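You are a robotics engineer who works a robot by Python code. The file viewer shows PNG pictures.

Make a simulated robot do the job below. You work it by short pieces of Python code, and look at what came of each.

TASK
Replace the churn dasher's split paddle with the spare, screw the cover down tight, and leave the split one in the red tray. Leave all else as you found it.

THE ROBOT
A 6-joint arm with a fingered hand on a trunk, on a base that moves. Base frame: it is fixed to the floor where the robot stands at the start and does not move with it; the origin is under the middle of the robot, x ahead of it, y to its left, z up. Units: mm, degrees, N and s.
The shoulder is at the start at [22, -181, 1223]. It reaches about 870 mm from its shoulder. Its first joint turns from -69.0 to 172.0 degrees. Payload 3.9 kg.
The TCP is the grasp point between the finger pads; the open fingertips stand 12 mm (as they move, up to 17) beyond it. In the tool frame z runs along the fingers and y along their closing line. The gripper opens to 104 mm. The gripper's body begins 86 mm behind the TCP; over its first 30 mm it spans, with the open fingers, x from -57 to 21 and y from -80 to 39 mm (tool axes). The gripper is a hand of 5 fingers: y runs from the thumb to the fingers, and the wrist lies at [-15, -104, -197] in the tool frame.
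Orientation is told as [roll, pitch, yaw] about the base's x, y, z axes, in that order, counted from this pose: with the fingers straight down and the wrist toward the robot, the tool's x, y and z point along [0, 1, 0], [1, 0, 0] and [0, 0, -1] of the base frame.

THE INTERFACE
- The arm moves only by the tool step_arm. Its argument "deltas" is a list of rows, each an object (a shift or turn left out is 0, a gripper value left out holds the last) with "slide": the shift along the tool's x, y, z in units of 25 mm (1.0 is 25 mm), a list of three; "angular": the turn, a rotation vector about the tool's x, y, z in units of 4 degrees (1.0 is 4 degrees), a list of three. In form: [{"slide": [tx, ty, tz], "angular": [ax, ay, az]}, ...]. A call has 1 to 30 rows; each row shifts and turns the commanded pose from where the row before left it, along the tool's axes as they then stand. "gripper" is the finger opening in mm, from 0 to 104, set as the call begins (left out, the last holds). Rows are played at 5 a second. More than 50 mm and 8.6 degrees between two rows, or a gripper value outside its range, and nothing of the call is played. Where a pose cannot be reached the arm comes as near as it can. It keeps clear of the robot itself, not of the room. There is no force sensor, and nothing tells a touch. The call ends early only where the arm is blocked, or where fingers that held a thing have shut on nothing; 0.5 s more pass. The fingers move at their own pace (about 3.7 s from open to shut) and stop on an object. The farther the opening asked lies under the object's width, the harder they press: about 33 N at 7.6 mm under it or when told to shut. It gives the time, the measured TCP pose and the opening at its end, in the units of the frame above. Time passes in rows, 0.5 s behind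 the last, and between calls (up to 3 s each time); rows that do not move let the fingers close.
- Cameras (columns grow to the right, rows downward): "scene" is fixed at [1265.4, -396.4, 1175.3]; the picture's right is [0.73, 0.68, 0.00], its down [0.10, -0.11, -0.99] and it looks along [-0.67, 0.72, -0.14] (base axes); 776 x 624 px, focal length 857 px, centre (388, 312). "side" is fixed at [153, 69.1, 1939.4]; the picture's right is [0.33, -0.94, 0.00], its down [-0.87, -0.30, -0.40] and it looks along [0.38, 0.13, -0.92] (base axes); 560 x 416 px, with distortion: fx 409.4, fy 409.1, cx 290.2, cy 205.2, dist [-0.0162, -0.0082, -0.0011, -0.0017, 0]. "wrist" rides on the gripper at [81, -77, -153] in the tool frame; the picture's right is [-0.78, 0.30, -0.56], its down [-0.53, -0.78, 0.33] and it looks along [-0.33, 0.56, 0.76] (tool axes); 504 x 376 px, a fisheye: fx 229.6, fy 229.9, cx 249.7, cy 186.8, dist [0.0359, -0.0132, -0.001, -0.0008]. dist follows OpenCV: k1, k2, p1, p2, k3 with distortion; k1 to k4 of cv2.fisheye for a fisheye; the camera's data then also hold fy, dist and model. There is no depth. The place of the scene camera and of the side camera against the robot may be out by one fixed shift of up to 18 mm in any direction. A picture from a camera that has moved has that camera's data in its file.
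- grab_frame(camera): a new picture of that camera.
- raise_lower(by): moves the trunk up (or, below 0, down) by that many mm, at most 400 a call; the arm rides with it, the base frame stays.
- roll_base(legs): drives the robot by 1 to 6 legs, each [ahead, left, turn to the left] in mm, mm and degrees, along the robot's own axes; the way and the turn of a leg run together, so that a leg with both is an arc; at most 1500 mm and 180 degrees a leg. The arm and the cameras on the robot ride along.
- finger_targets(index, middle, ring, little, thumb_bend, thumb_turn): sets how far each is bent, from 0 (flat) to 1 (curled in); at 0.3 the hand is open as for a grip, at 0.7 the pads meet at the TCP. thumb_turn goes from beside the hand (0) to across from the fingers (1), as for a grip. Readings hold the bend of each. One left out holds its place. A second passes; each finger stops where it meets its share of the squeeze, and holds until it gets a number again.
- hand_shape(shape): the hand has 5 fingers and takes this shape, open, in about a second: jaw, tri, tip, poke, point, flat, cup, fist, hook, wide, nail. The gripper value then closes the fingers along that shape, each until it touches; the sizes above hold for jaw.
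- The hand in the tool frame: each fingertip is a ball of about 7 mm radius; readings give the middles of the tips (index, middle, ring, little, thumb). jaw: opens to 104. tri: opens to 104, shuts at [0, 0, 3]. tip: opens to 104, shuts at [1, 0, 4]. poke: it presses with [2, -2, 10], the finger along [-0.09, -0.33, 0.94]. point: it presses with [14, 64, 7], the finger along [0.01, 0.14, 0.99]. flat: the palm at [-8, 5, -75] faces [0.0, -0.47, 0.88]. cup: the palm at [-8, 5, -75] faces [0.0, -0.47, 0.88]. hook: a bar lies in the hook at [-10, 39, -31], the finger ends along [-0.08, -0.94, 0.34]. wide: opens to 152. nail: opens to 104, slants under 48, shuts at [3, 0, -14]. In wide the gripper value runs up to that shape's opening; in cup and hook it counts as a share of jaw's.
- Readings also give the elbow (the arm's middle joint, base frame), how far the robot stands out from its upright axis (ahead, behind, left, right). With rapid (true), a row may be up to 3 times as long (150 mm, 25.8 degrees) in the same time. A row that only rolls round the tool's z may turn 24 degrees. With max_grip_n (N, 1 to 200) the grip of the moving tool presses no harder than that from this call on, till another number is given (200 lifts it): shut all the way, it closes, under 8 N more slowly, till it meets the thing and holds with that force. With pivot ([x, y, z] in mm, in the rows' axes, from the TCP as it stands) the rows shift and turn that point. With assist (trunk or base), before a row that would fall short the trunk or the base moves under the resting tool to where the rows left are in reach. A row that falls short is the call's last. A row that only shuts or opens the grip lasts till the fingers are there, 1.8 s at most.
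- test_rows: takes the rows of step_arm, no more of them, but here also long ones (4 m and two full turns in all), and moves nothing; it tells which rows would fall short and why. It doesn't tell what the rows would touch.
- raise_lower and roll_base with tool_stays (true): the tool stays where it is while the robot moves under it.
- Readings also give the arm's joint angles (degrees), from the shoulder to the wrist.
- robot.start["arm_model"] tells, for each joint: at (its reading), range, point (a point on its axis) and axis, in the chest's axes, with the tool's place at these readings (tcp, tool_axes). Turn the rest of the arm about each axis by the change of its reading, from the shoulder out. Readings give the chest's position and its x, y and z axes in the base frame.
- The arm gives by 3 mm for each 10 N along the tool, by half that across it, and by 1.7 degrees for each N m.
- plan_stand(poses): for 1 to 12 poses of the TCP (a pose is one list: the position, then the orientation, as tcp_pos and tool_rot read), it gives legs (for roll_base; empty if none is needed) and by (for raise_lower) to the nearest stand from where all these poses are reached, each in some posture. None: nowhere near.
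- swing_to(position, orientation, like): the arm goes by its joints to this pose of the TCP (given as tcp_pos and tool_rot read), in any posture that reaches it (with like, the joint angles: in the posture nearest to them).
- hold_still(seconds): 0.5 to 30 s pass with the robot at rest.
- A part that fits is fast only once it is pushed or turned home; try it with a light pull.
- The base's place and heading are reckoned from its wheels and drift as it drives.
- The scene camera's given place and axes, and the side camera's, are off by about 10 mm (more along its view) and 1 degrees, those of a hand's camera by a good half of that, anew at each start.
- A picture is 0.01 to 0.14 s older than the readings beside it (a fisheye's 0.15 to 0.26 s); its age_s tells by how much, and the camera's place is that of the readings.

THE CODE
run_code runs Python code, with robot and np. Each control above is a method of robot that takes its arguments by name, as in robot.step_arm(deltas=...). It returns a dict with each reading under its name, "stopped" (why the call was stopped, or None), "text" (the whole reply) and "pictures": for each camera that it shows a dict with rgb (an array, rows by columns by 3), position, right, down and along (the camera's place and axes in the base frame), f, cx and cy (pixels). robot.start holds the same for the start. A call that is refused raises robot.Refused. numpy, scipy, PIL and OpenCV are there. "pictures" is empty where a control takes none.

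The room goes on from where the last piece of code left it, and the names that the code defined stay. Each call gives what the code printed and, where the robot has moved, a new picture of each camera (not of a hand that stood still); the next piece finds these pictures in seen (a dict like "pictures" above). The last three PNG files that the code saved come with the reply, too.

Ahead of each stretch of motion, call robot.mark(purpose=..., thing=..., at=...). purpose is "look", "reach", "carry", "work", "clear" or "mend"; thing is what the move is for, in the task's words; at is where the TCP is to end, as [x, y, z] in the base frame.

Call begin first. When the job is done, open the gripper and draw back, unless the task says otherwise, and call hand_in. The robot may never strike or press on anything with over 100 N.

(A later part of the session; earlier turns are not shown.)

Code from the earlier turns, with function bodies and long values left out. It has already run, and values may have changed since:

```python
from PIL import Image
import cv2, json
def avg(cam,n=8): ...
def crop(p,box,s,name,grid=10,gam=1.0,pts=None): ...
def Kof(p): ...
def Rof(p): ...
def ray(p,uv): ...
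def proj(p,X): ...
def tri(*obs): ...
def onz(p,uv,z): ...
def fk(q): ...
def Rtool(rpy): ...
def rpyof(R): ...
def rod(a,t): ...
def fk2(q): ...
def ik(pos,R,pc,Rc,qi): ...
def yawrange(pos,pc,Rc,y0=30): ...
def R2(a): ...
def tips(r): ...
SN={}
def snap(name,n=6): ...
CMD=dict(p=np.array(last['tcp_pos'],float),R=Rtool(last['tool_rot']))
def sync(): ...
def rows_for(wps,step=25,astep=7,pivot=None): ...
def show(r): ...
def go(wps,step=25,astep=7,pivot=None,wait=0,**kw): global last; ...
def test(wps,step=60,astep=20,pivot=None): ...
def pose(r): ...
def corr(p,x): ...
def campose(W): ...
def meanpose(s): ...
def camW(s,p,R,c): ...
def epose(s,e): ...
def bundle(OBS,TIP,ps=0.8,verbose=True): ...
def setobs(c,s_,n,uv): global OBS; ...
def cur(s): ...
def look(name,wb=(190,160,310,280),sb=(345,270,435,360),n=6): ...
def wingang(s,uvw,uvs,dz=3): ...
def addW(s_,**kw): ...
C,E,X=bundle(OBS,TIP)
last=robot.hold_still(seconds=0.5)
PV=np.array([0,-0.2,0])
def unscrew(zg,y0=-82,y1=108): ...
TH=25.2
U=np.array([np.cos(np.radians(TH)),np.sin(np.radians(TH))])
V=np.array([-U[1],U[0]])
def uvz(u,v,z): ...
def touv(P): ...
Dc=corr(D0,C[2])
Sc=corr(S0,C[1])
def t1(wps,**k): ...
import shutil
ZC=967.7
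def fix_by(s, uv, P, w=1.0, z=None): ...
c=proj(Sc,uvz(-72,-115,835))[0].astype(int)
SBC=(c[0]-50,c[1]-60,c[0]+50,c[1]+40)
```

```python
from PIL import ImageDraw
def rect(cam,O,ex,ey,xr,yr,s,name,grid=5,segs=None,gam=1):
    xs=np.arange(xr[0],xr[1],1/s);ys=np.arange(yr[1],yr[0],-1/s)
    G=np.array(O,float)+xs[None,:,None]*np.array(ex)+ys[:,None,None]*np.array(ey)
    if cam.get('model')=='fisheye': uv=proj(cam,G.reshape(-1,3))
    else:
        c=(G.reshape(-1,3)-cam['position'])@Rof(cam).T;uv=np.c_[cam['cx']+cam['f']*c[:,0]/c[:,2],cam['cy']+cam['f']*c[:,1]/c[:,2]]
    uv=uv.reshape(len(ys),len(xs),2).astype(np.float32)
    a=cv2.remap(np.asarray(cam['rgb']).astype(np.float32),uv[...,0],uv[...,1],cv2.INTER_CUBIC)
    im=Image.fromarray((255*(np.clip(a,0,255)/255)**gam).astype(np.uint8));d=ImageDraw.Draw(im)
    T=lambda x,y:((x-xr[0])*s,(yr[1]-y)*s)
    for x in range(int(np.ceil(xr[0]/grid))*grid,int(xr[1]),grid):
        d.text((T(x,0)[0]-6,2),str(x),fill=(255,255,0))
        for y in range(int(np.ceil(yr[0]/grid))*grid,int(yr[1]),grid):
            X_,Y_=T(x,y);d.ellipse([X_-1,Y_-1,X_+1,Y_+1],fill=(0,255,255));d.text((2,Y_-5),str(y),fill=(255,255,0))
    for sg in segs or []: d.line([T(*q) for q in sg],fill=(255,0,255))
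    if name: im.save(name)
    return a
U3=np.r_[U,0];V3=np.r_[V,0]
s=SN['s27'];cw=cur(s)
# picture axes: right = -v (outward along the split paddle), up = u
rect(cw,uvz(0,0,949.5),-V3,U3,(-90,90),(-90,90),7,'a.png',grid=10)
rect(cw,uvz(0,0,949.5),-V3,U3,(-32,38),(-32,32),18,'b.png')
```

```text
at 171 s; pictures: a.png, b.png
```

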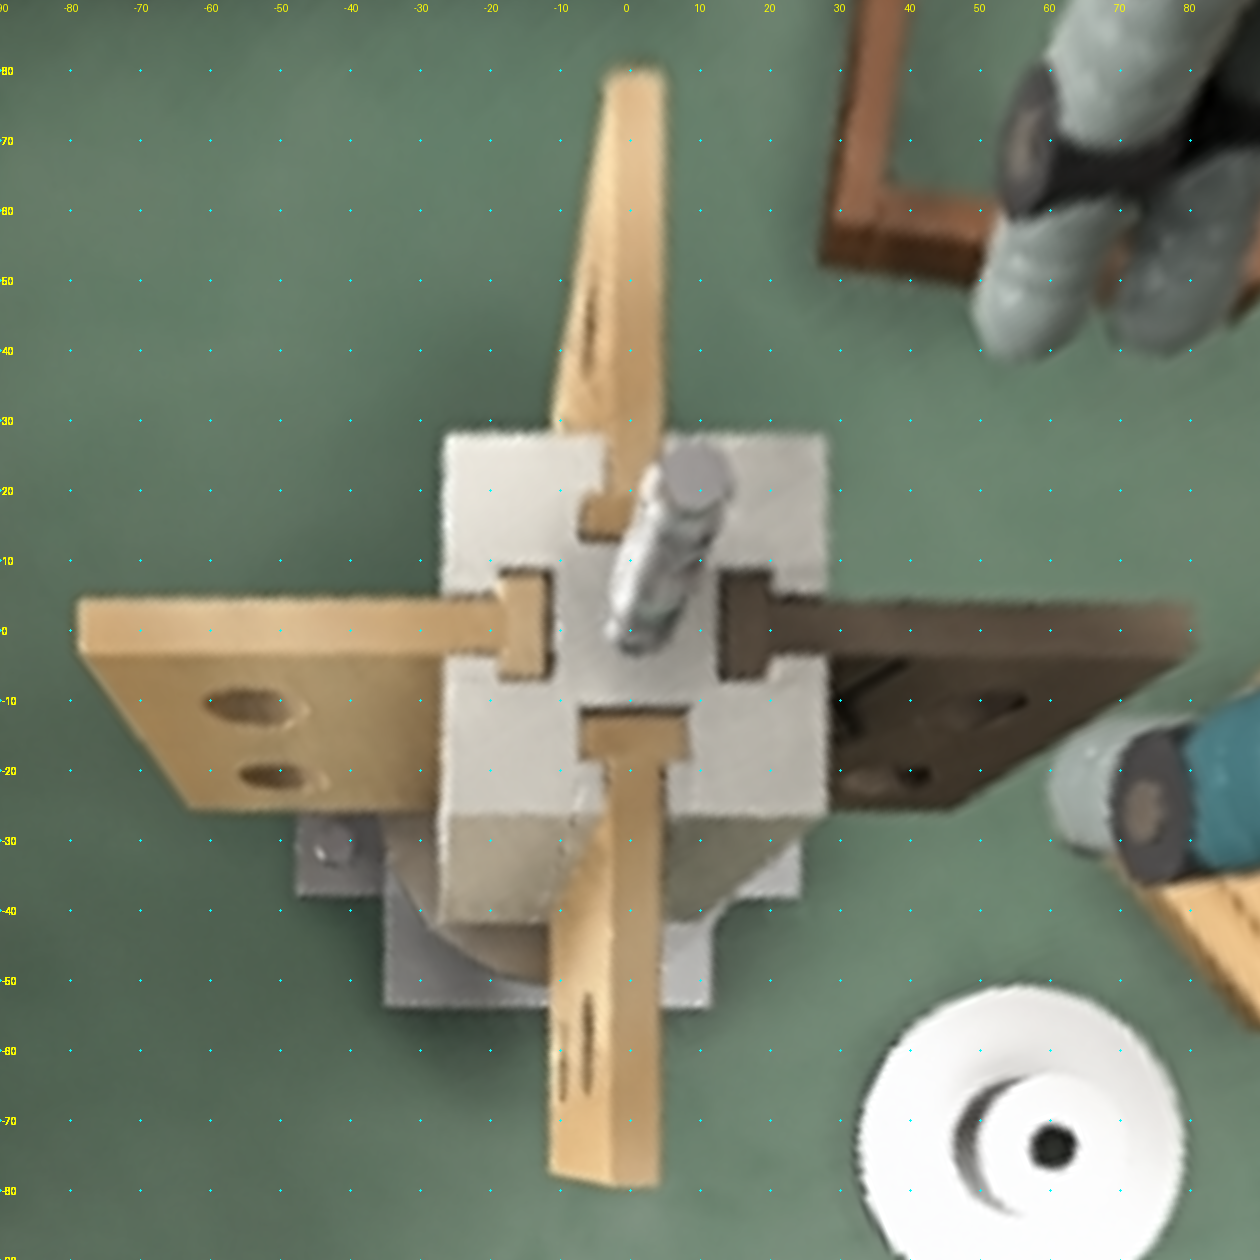

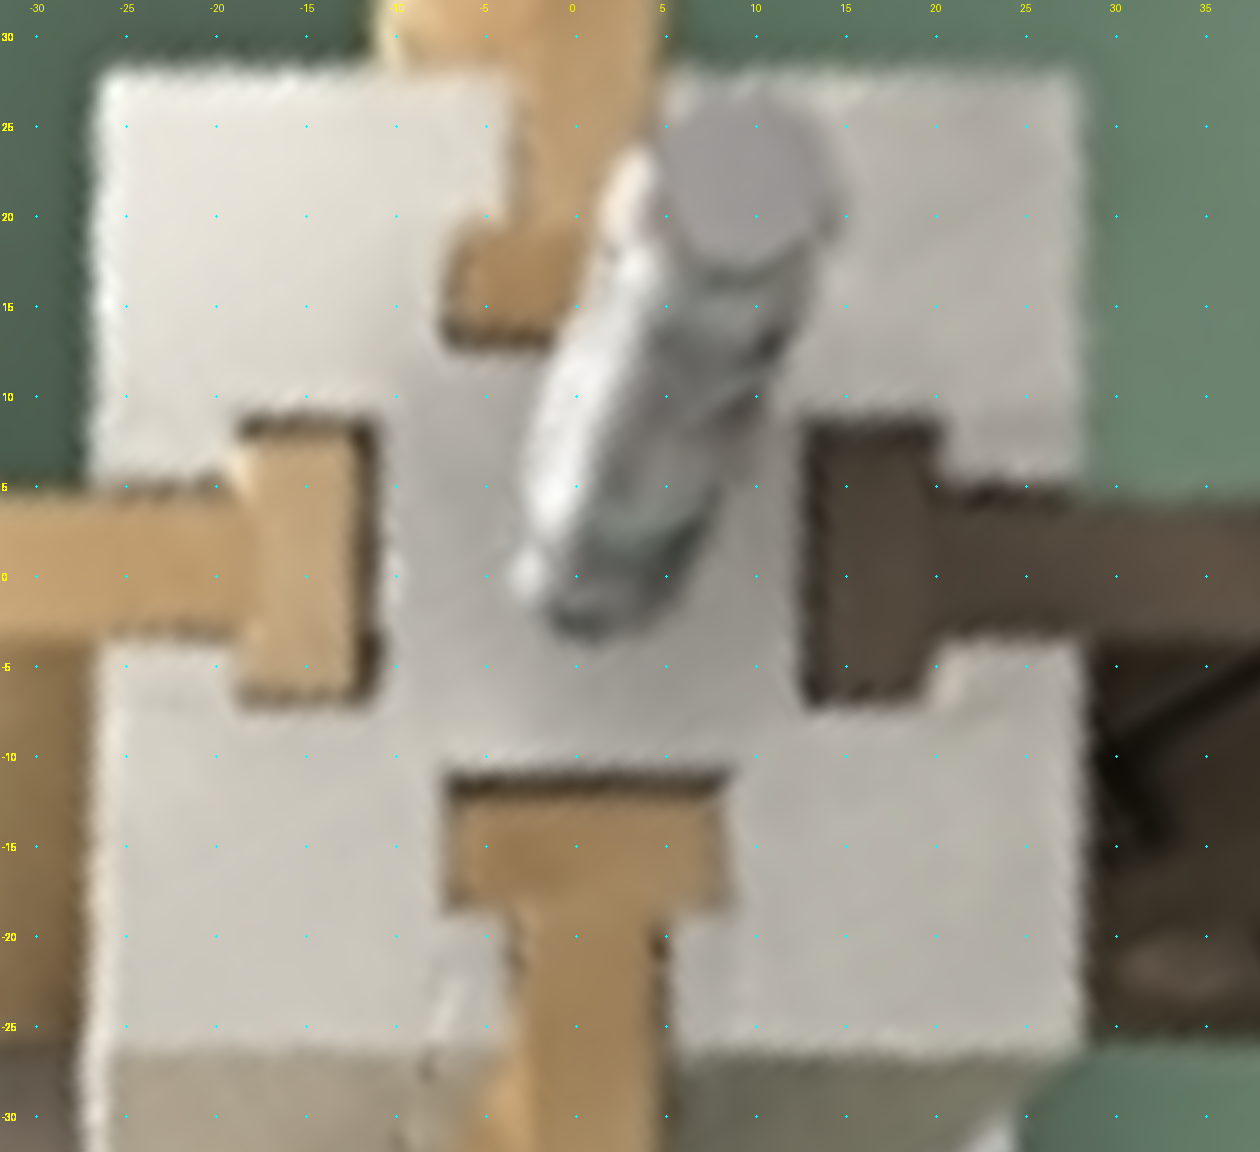

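```python
CMD['p']=np.array(uvz(1.6,-54.8,975.4));CMD['R']=Rtool([0.1,-0.1,25.4])
PP=np.array([0,-0.4,0]);RG=48;ZP=944.5
robot.mark(purpose='reach',thing='split paddle',at=uvz(0,-RG,ZP))
go([(uvz(0,-RG,962),[0,0,TH]),(uvz(0,-RG,ZP),[0,0,TH])],pivot=PP,step=6,gripper=22,wait=1)
s=look('s28',wb=(150,140,310,290),sb=(335,310,435,410))
rect(cur(s),uvz(0,0,949.5),-V3,U3,(-40,90),(-45,45),10,'c.png',grid=5)
```

```text
t 173.0 pos [491.0, 418.1, 944.7] rot [-0.1, -0.2, 25.0] gap 22.0 stopped None | cmd [492.1 418.8 944.5] [ 0.   0.  25.2]
  q [15.4, 25.8, 0.0, 97.3, 27.6, -74.6, -1.5] tips [[8.7, 18.2, 3.4], [-9.4, 17.2, 4.3], [-24.8, -7.0, -54.1], [-35.5, -8.6, -62.0], [0.2, -18.3, 3.2]] chest [-143.8, 567.2, 1333.8]
  campose [491.8 418.  943. ] [-0.09 -0.17 24.96]
at 173 s; pictures: scene, wrist, side, a.png, b.png, c.png
```

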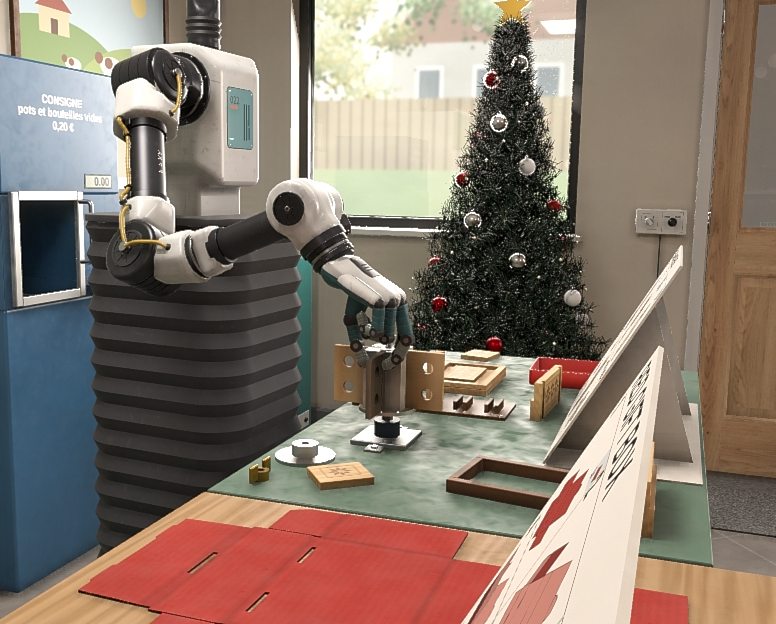

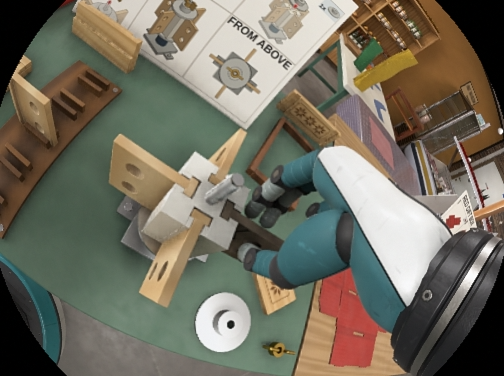

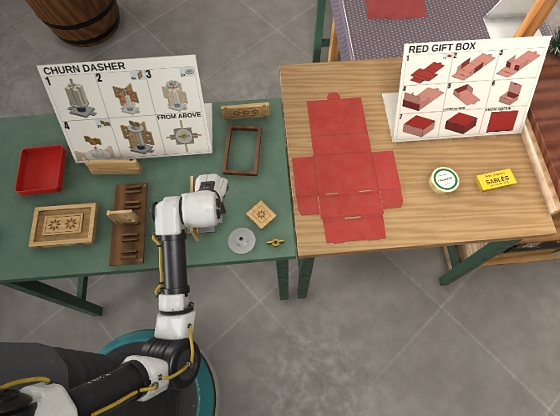

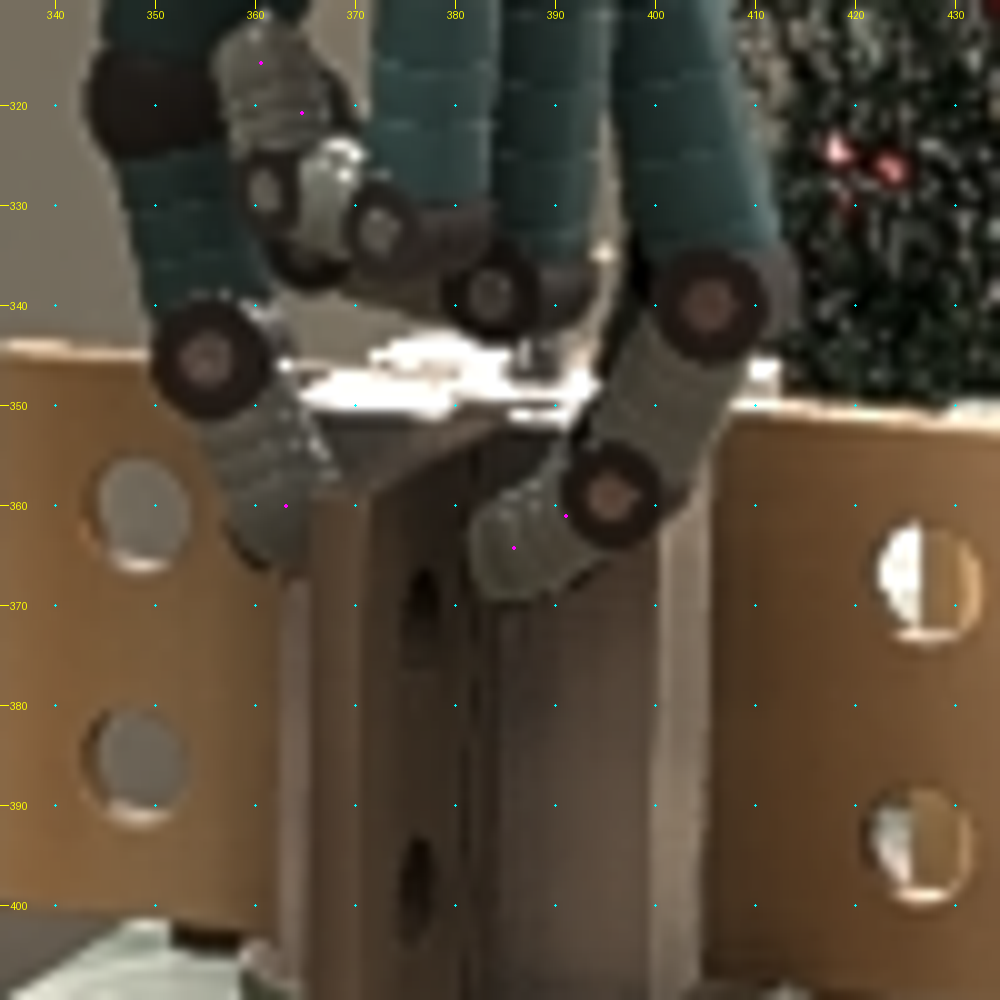

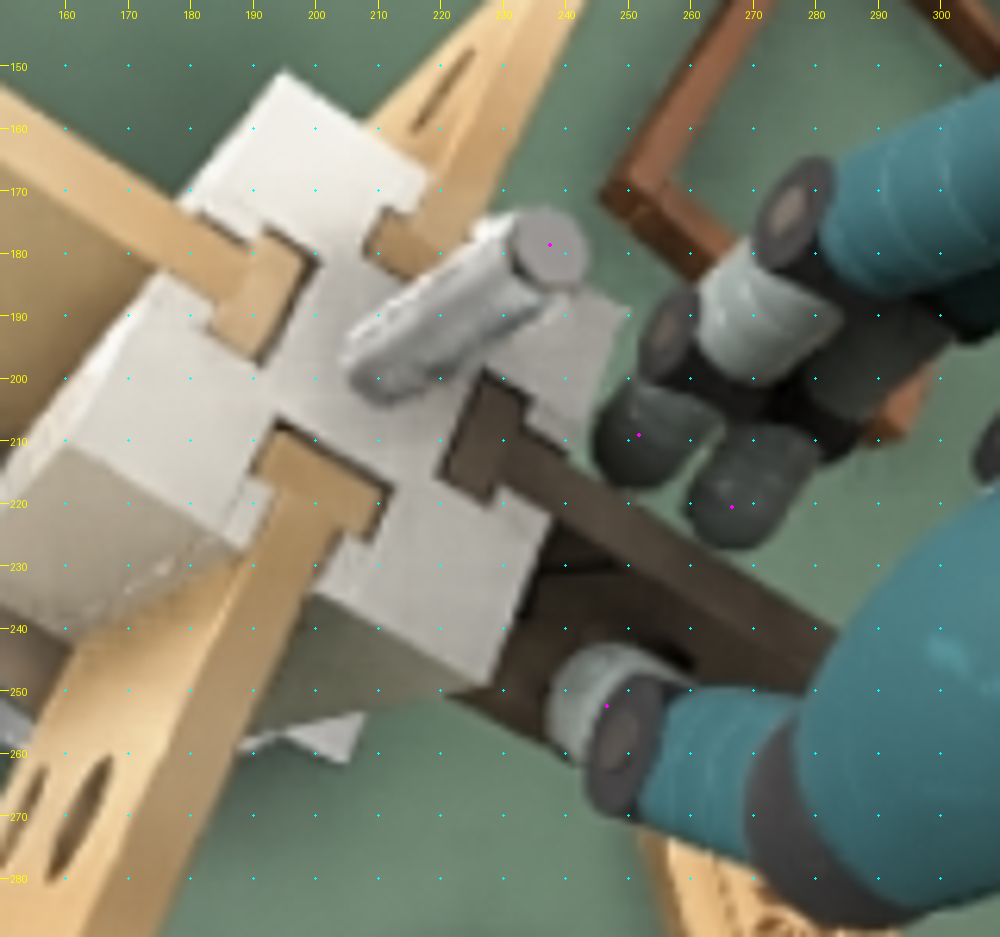

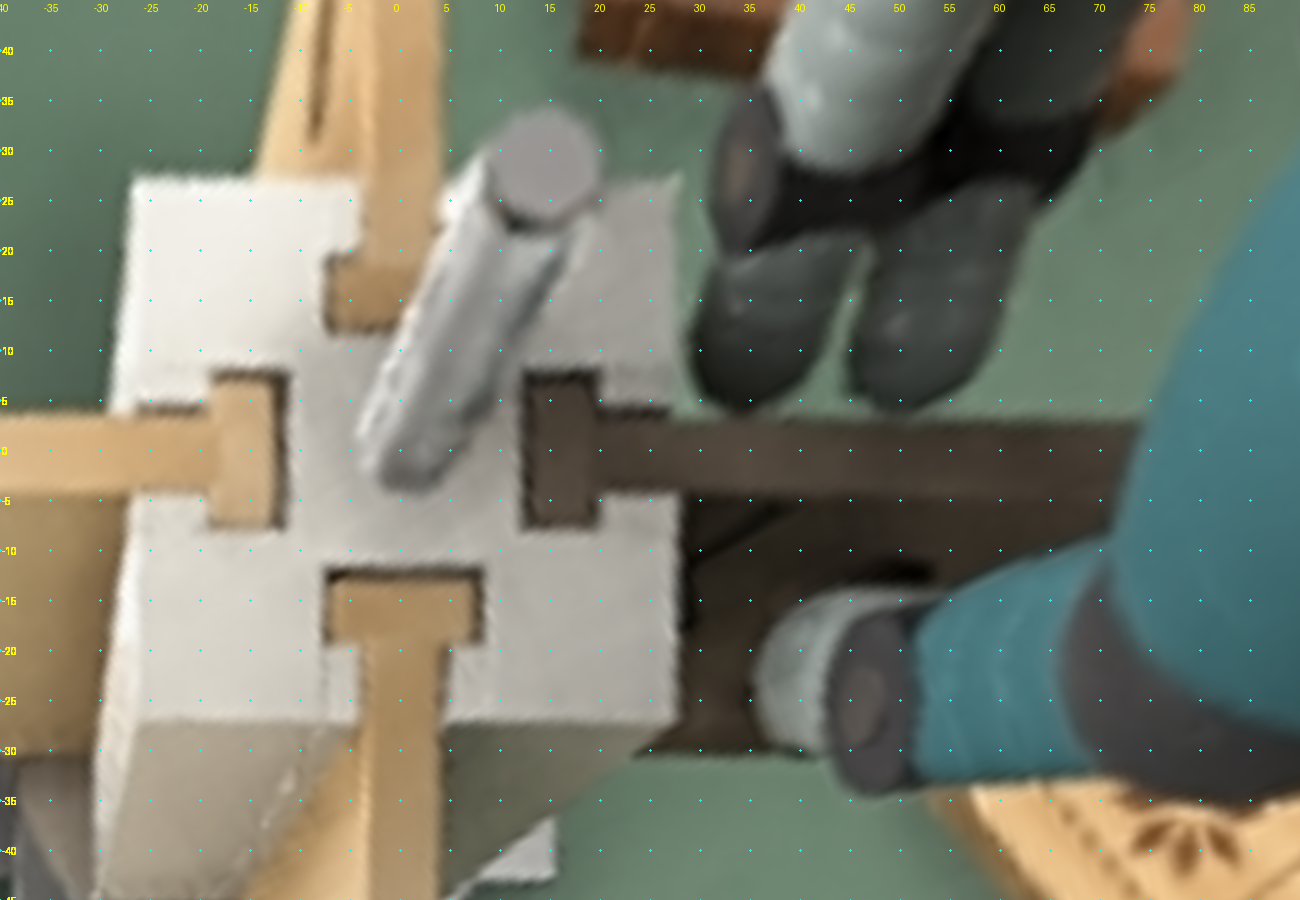

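```python
CMD['p']=np.array(uvz(-0.3,-48,944.1));CMD['R']=Rtool([0,-0.1,25.05])
robot.mark(purpose='work',thing='split paddle (pull up out of the slot)',at=uvz(0,-RG,1045))
go([(uvz(-0.3,-RG,ZP),[0,0,TH])],pivot=PP,gripper=0,max_grip_n=15,wait=5)
s=snap('s29')
go([(uvz(-0.3,-RG,ZP+45),[0,0,TH])],pivot=PP,step=5,wait=1)
s=look('s30',wb=(150,140,310,290),sb=(325,290,435,400))
```

```text
t 175.0 pos [492.1, 418.0, 944.5] rot [0.0, 0.2, 25.3] gap 2.6 stopped None | cmd [491.9 418.7 944.5] [ 0.   0.  25.2]
  q [15.8, 25.9, 0.0, 97.0, 28.1, -75.1, -2.0] tips [[7.2, 7.6, 5.3], [-8.8, 6.0, 3.4], [-25.9, -6.8, -63.7], [-36.5, -6.5, -69.4], [-0.1, -11.4, 3.0]] chest [-143.6, 567.6, 1333.8]
t 177.2 pos [490.7, 417.5, 989.1] rot [0.0, 0.2, 25.2] gap 2.0 stopped None | cmd [491.9 418.7 989.5] [ 0.   0.  25.2]
  q [18.0, 28.2, 0.0, 102.0, 29.9, -81.4, 1.0] tips [[8.6, 7.6, 5.5], [-8.2, 6.8, 4.6], [-25.3, -4.9, -66.6], [-36.4, -6.1, -71.3], [1.1, -10.8, 3.2]] chest [-143.5, 567.2, 1332.6]
  campose [491.3 419.  988.2] [ 0.    0.12 25.26]
at 177 s; pictures: scene, wrist, side, a.png, b.png
```

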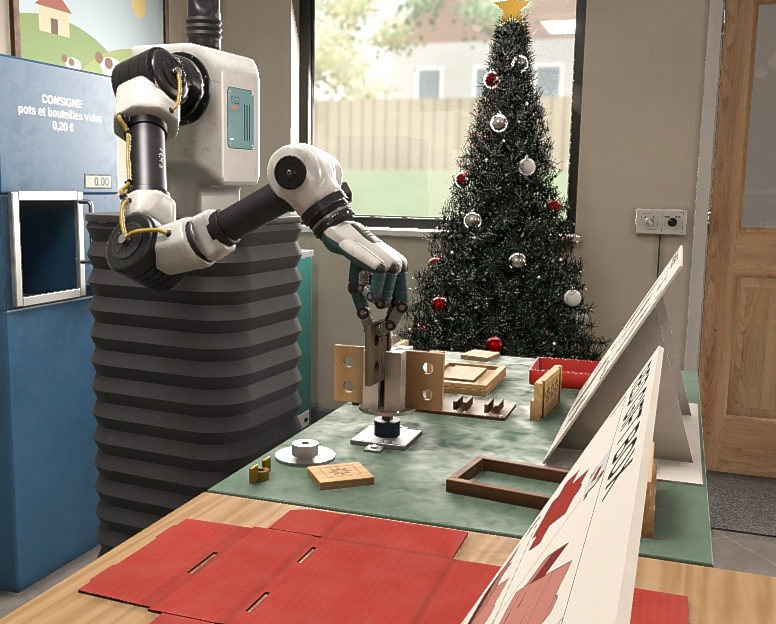

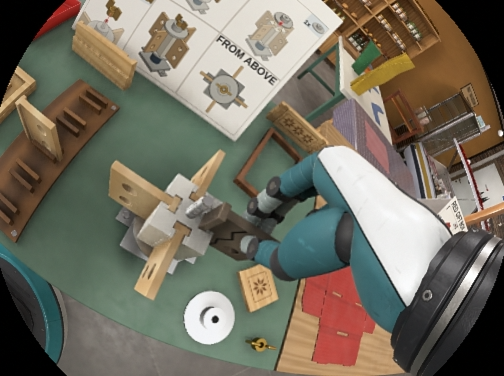

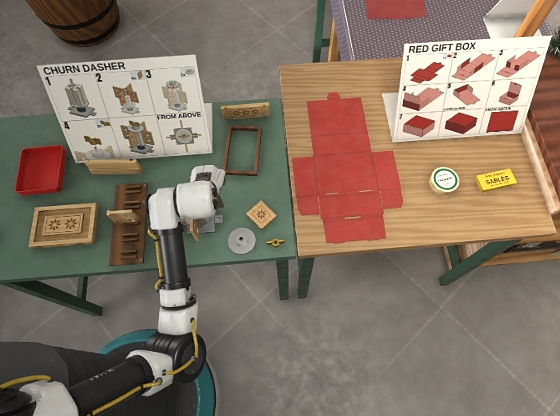

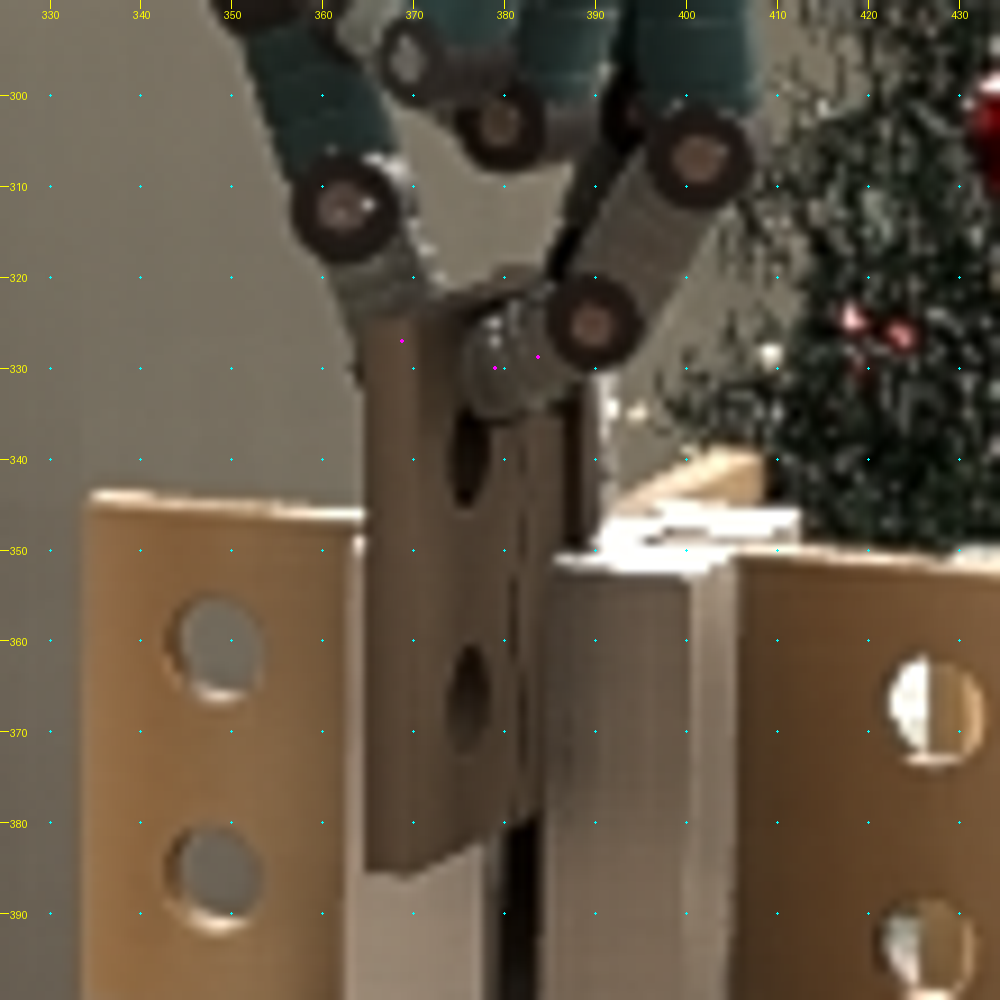

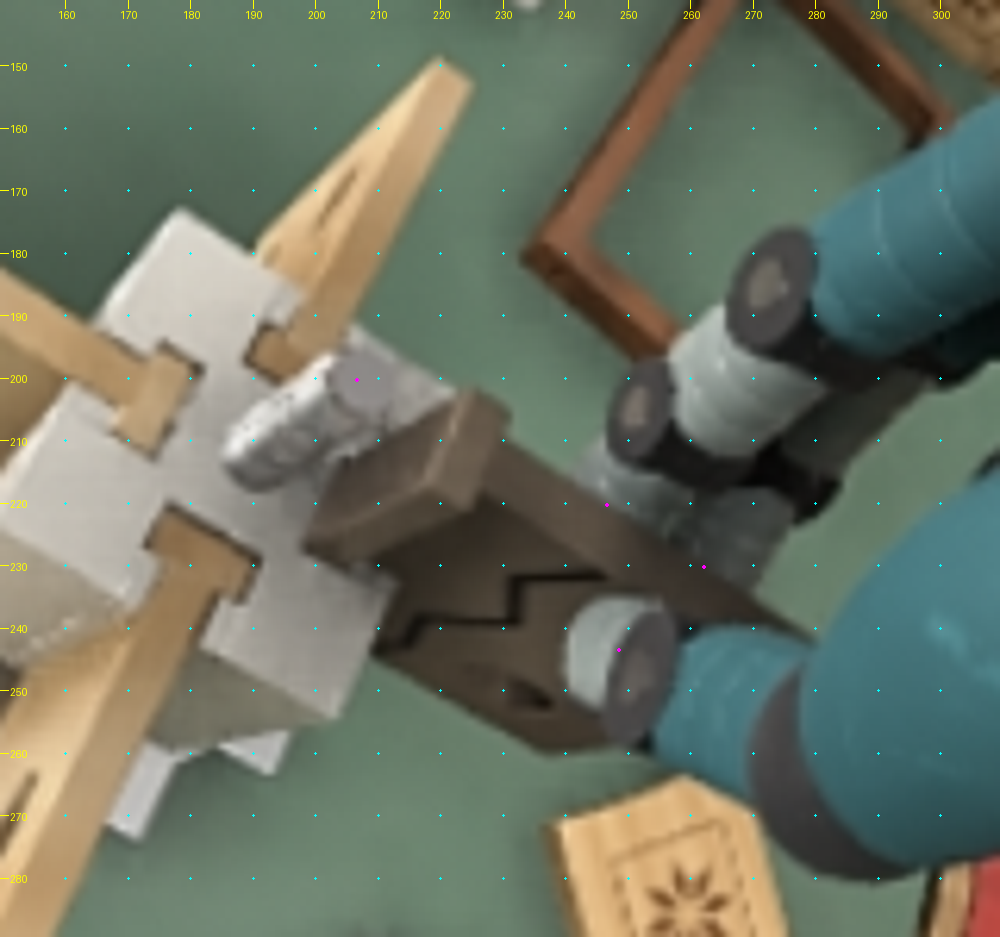

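```python
go([(uvz(0.5,-RG,ZP+55),[0,0,TH]),(uvz(0.8,-RG,ZP+90),[0,0,TH])],pivot=PP,step=5,wait=2)
s=look('s31',wb=(150,160,290,290),sb=(335,270,425,360))
W1=cur(SN['s1']);crop(SN['s1']['W'],(5,45,90,120),12,'c.png')
```

```text
t 179.9 pos [492.3, 418.5, 1034.0] rot [0.0, 0.2, 25.2] gap 2.0 stopped None | cmd [ 492.9  419.2 1034.5] [ 0.   0.  25.2]
  q [21.9, 30.1, 0.0, 105.2, 31.9, -87.9, 3.1] tips [[9.0, 7.1, 3.4], [-9.7, 7.5, 3.8], [-25.3, -4.9, -66.6], [-36.4, -6.1, -71.3], [0.5, -10.5, 2.8]] chest [-144.6, 566.7, 1333.5]
  campose [ 492.9  418.4 1034.2] [-0.05  0.19 25.24]
at 180 s; pictures: scene, wrist, side, a.png, b.png, c.png
```

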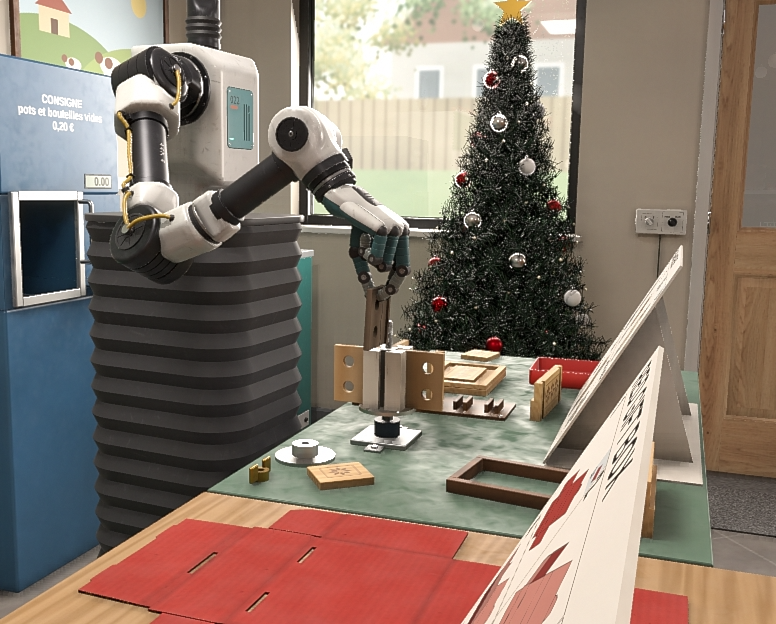

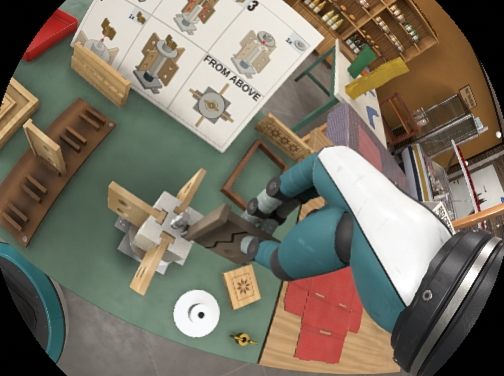

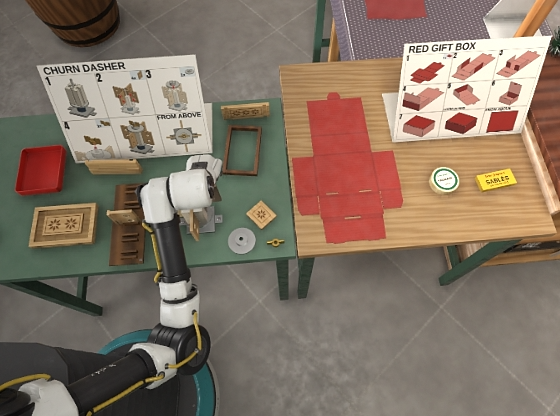

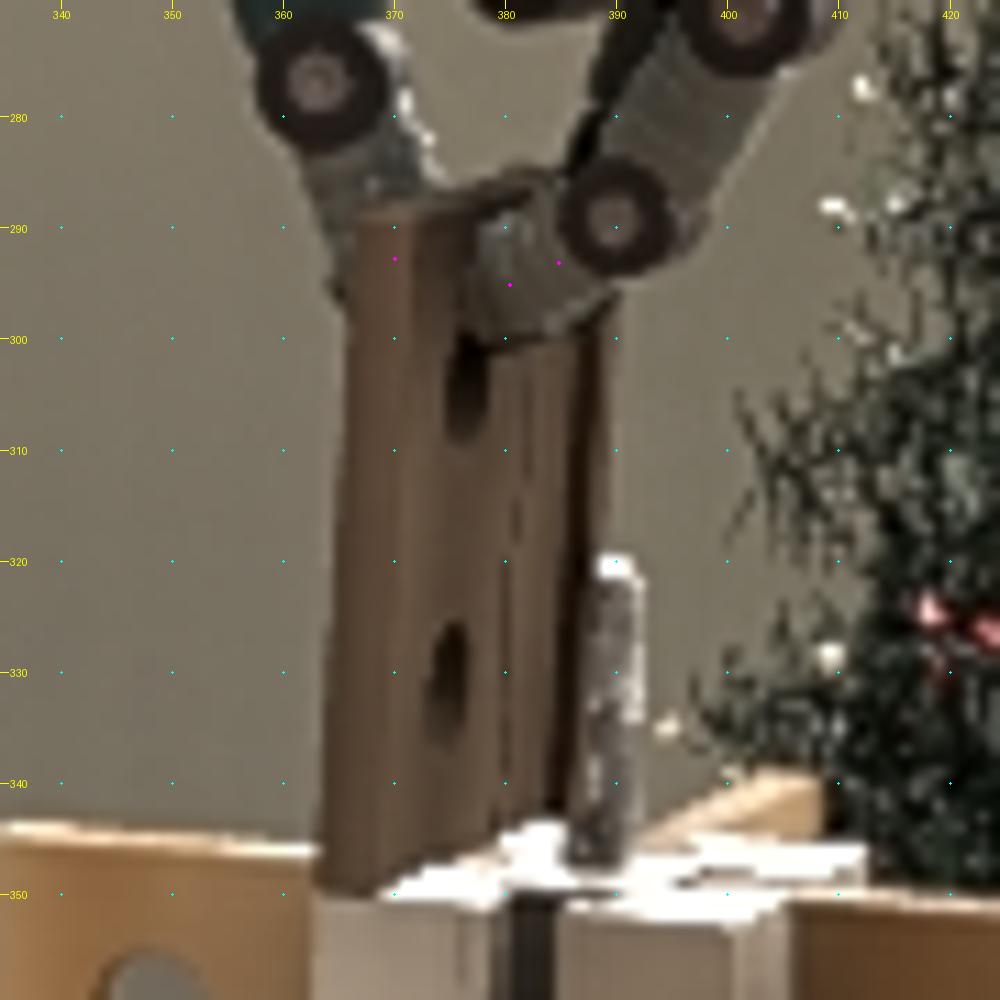

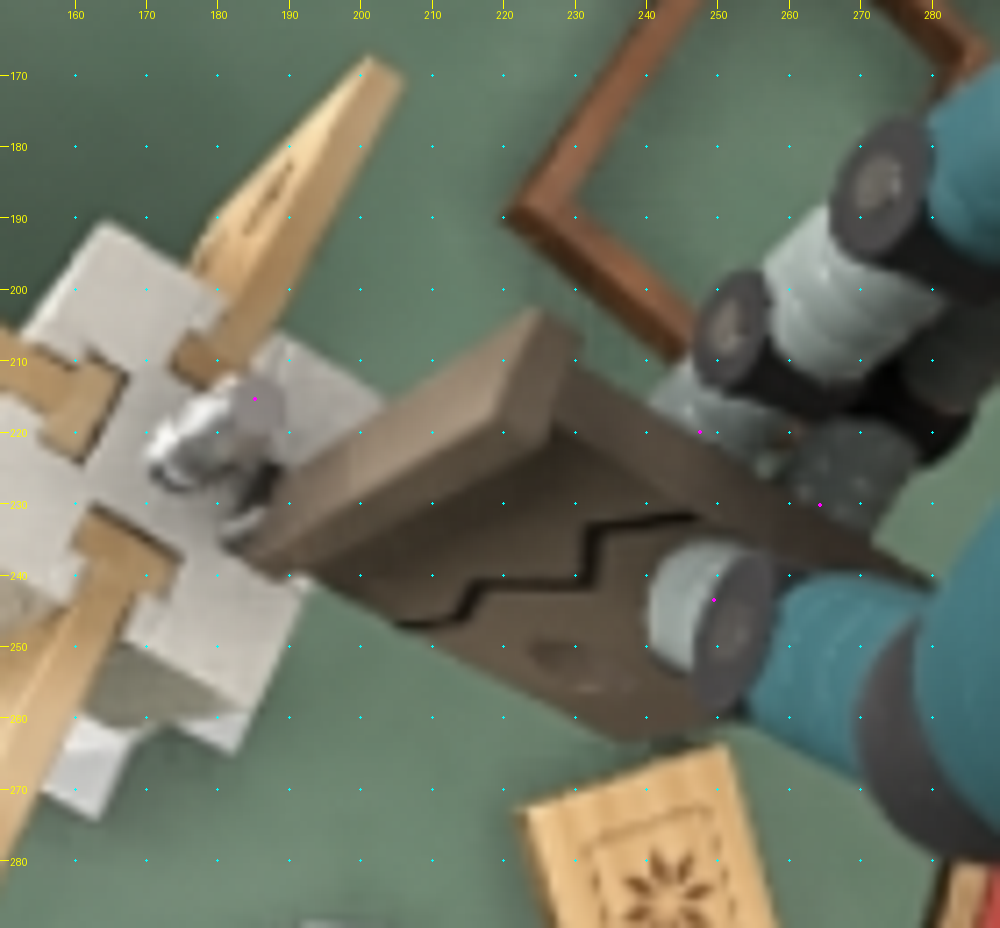

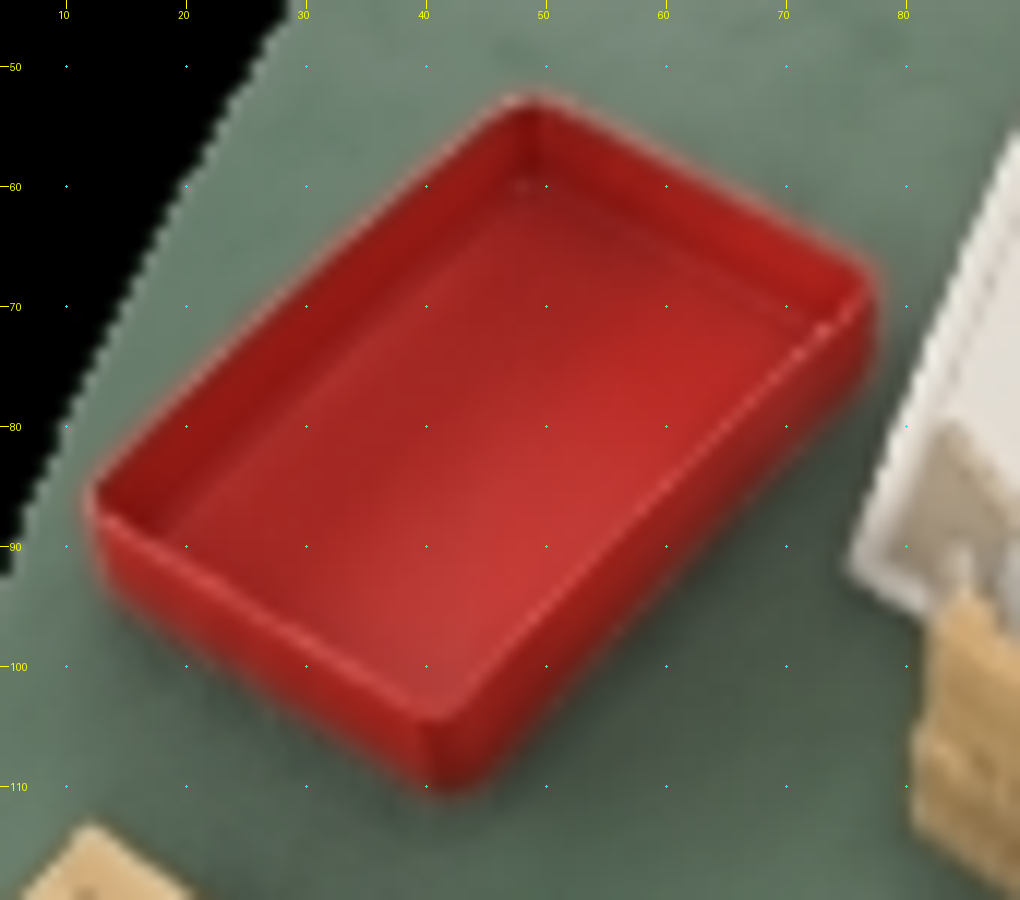

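```python
for nm,a,b in[('nr',(40.7,104),(56.5,188)),('nl',(12.3,86),(15.5,190.5)),('fl',(48.5,52.3),(22.5,148)),('fr',(77.2,68),(61,145.3))]:
    P_,e=tri((W1,a),(Dc,b));print(nm,touv(P_),e,touv(onz(Dc,b,853)),touv(onz(W1,a,853)))
print(touv(tri((Sc,(530,368.5)),(Dc,(56.5,188)),(W1,(40.7,104)))[0]))
print('sign L bottom',touv(onz(W1,(75,92),821)),'plate',touv(onz(Dc,(92,173.5),820)),touv(onz(Dc,(140,173.5),820)))
for sh in(300,340,380):
    print(sh,end=' ');t1([(uvz(20,300-sh,1075),[0,-5,TH]),(uvz(170,495-sh,990),[0,-40,TH]),(uvz(197,495-sh,880),[0,-45,TH]),(uvz(150,495-sh,970),[0,-40,TH]),(uvz(12,205-sh,970),[0,-3,TH]),(uvz(12,205-sh,890),[0,-3,TH]),(uvz(12,205-sh,1080),[0,-3,TH])])
```

```text
nr [129.3 416.1 846.8] [1.2, 1.2] [124.8 411.8 853. ] [127.6 412.7 853. ]
nl [133.9 540.  838.6] [1.0, 1.0] [127.2 530.7 853. ] [125.8 526.  853. ]
fl [281.8 546.1 835.6] [1.5, 1.5] [271.7 533.8 853. ] [266.4 530.  853. ]
fr [286.1 430.4 830.1] [0.1, 0.1] [270.7 417.1 853. ] [268.1 414.4 853. ]
[129.9 416.3 846.9]
sign L bottom [223.2 381.5 821. ] plate [182.6 328.9 820. ] [169.5 182.8 820. ]
300 23 would fall short: row 6, 7, 8, 9, 10, 11, 12 (row 6: the arm would meet the robot's body; short by 8.0 mm and 1.0 degrees; another posture of the arm reaches the last pose; with assist the robot looks for a place from which the rows are in reach)
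340 22 every row is in reach
380 22 every row is in reach
at 180 s; pictures: scene, wrist, side
```

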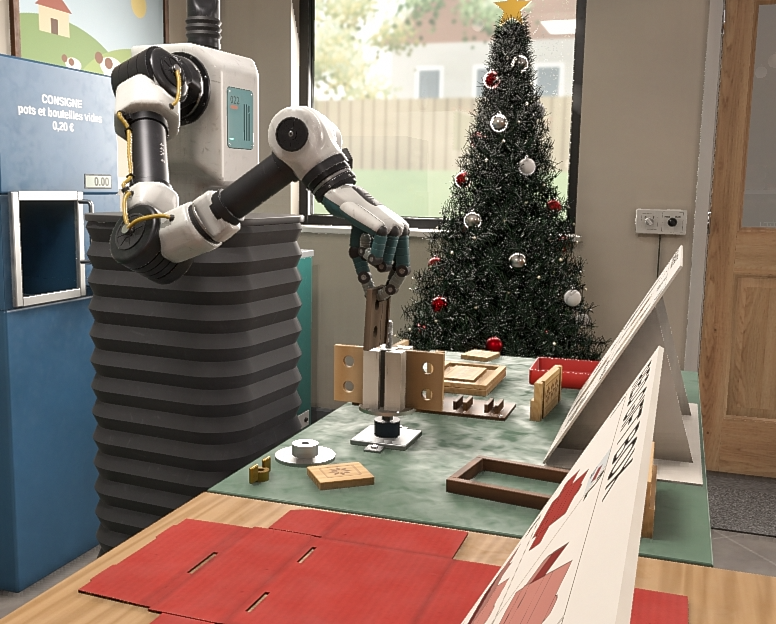

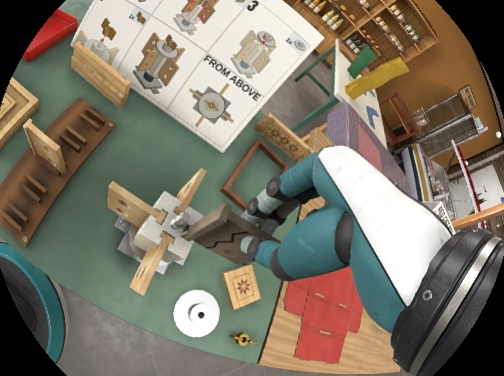

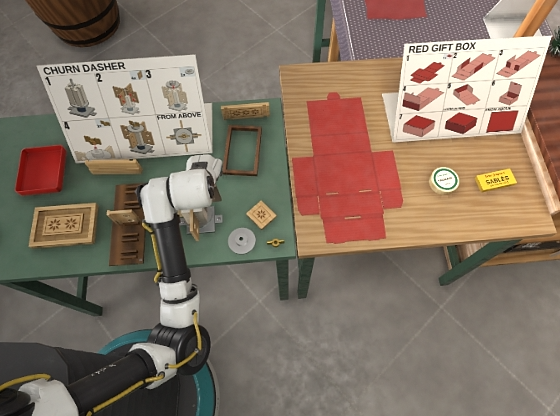

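```python
TR=uvz(203,478,884)
robot.mark(purpose='carry',thing='split paddle (to the red tray)',at=TR)
go([(uvz(25,-RG,1088),[0,-6,TH])],pivot=PP,step=15)
b0=last['robot x, y, heading']
last=robot.roll_base(legs=[[-31,348.6,0]]);sync();show(last);print(b0,last['robot x, y, heading'])
go([(uvz(90,420,1050),[0,-25,TH]),(uvz(170,478,985),[0,-42,TH]),(uvz(195,478,935),[0,-45,TH],14)],pivot=PP,step=25,wait=2)
s=look('s32',wb=(100,100,330,330),sb=(440,240,640,420))
rect(cur(s),uvz(0,0,846),-V3,U3,(-600,-340),(60,330),4,'c.png',grid=20)
```

```text
t 181.2 pos [513.7, 427.9, 1088.1] rot [0.1, -5.8, 25.3] gap 2.0 stopped None | cmd [ 514.8  429.5 1088. ] [ 0.  -6.  25.2]
  q [26.8, 30.9, 0.0, 106.3, 33.1, -87.7, 4.3] tips [[9.0, 7.1, 3.4], [-9.7, 7.5, 3.8], [-25.3, -4.9, -66.6], [-36.4, -6.1, -71.3], [0.5, -10.5, 2.8]] chest [-144.5, 566.8, 1333.5]
t 184.3 pos [362.1, 755.2, 1089.6] rot [0.1, -5.8, 25.4] gap 2.0 stopped None | cmd [ 362.1  755.2 1089.6] [ 0.1 -5.8 25.4]
  q [26.9, 30.9, 0.0, 106.2, 33.1, -87.6, 4.2] tips [[9.0, 7.1, 3.4], [-9.7, 7.5, 3.8], [-25.3, -4.9, -66.6], [-36.4, -6.1, -71.3], [0.5, -10.5, 2.8]] chest [-298.5, 894.6, 1334.9]
[-116.6, 584.7, 19.9] [-275.0, 906.3, 20.0]
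t 188.1 pos [443.3, 981.2, 932.1] rot [0.1, -44.9, 25.0] gap 3.6 stopped None | cmd [444.5 977.7 935.3] [ -0.  -45.   25.2]
  q [25.6, -3.2, 0.0, 65.1, 19.1, -9.4, -22.3] tips [[9.5, 6.2, 2.8], [-9.7, 7.5, 3.8], [-25.3, -4.9, -66.6], [-36.4, -6.1, -71.3], [0.8, -11.7, 2.4]] chest [-298.9, 896.2, 1333.8]
  campose [443.2 979.9 931.4] [  0.15 -44.93  24.89]
at 188 s; pictures: scene, wrist, side, a.png, b.png, c.png
```

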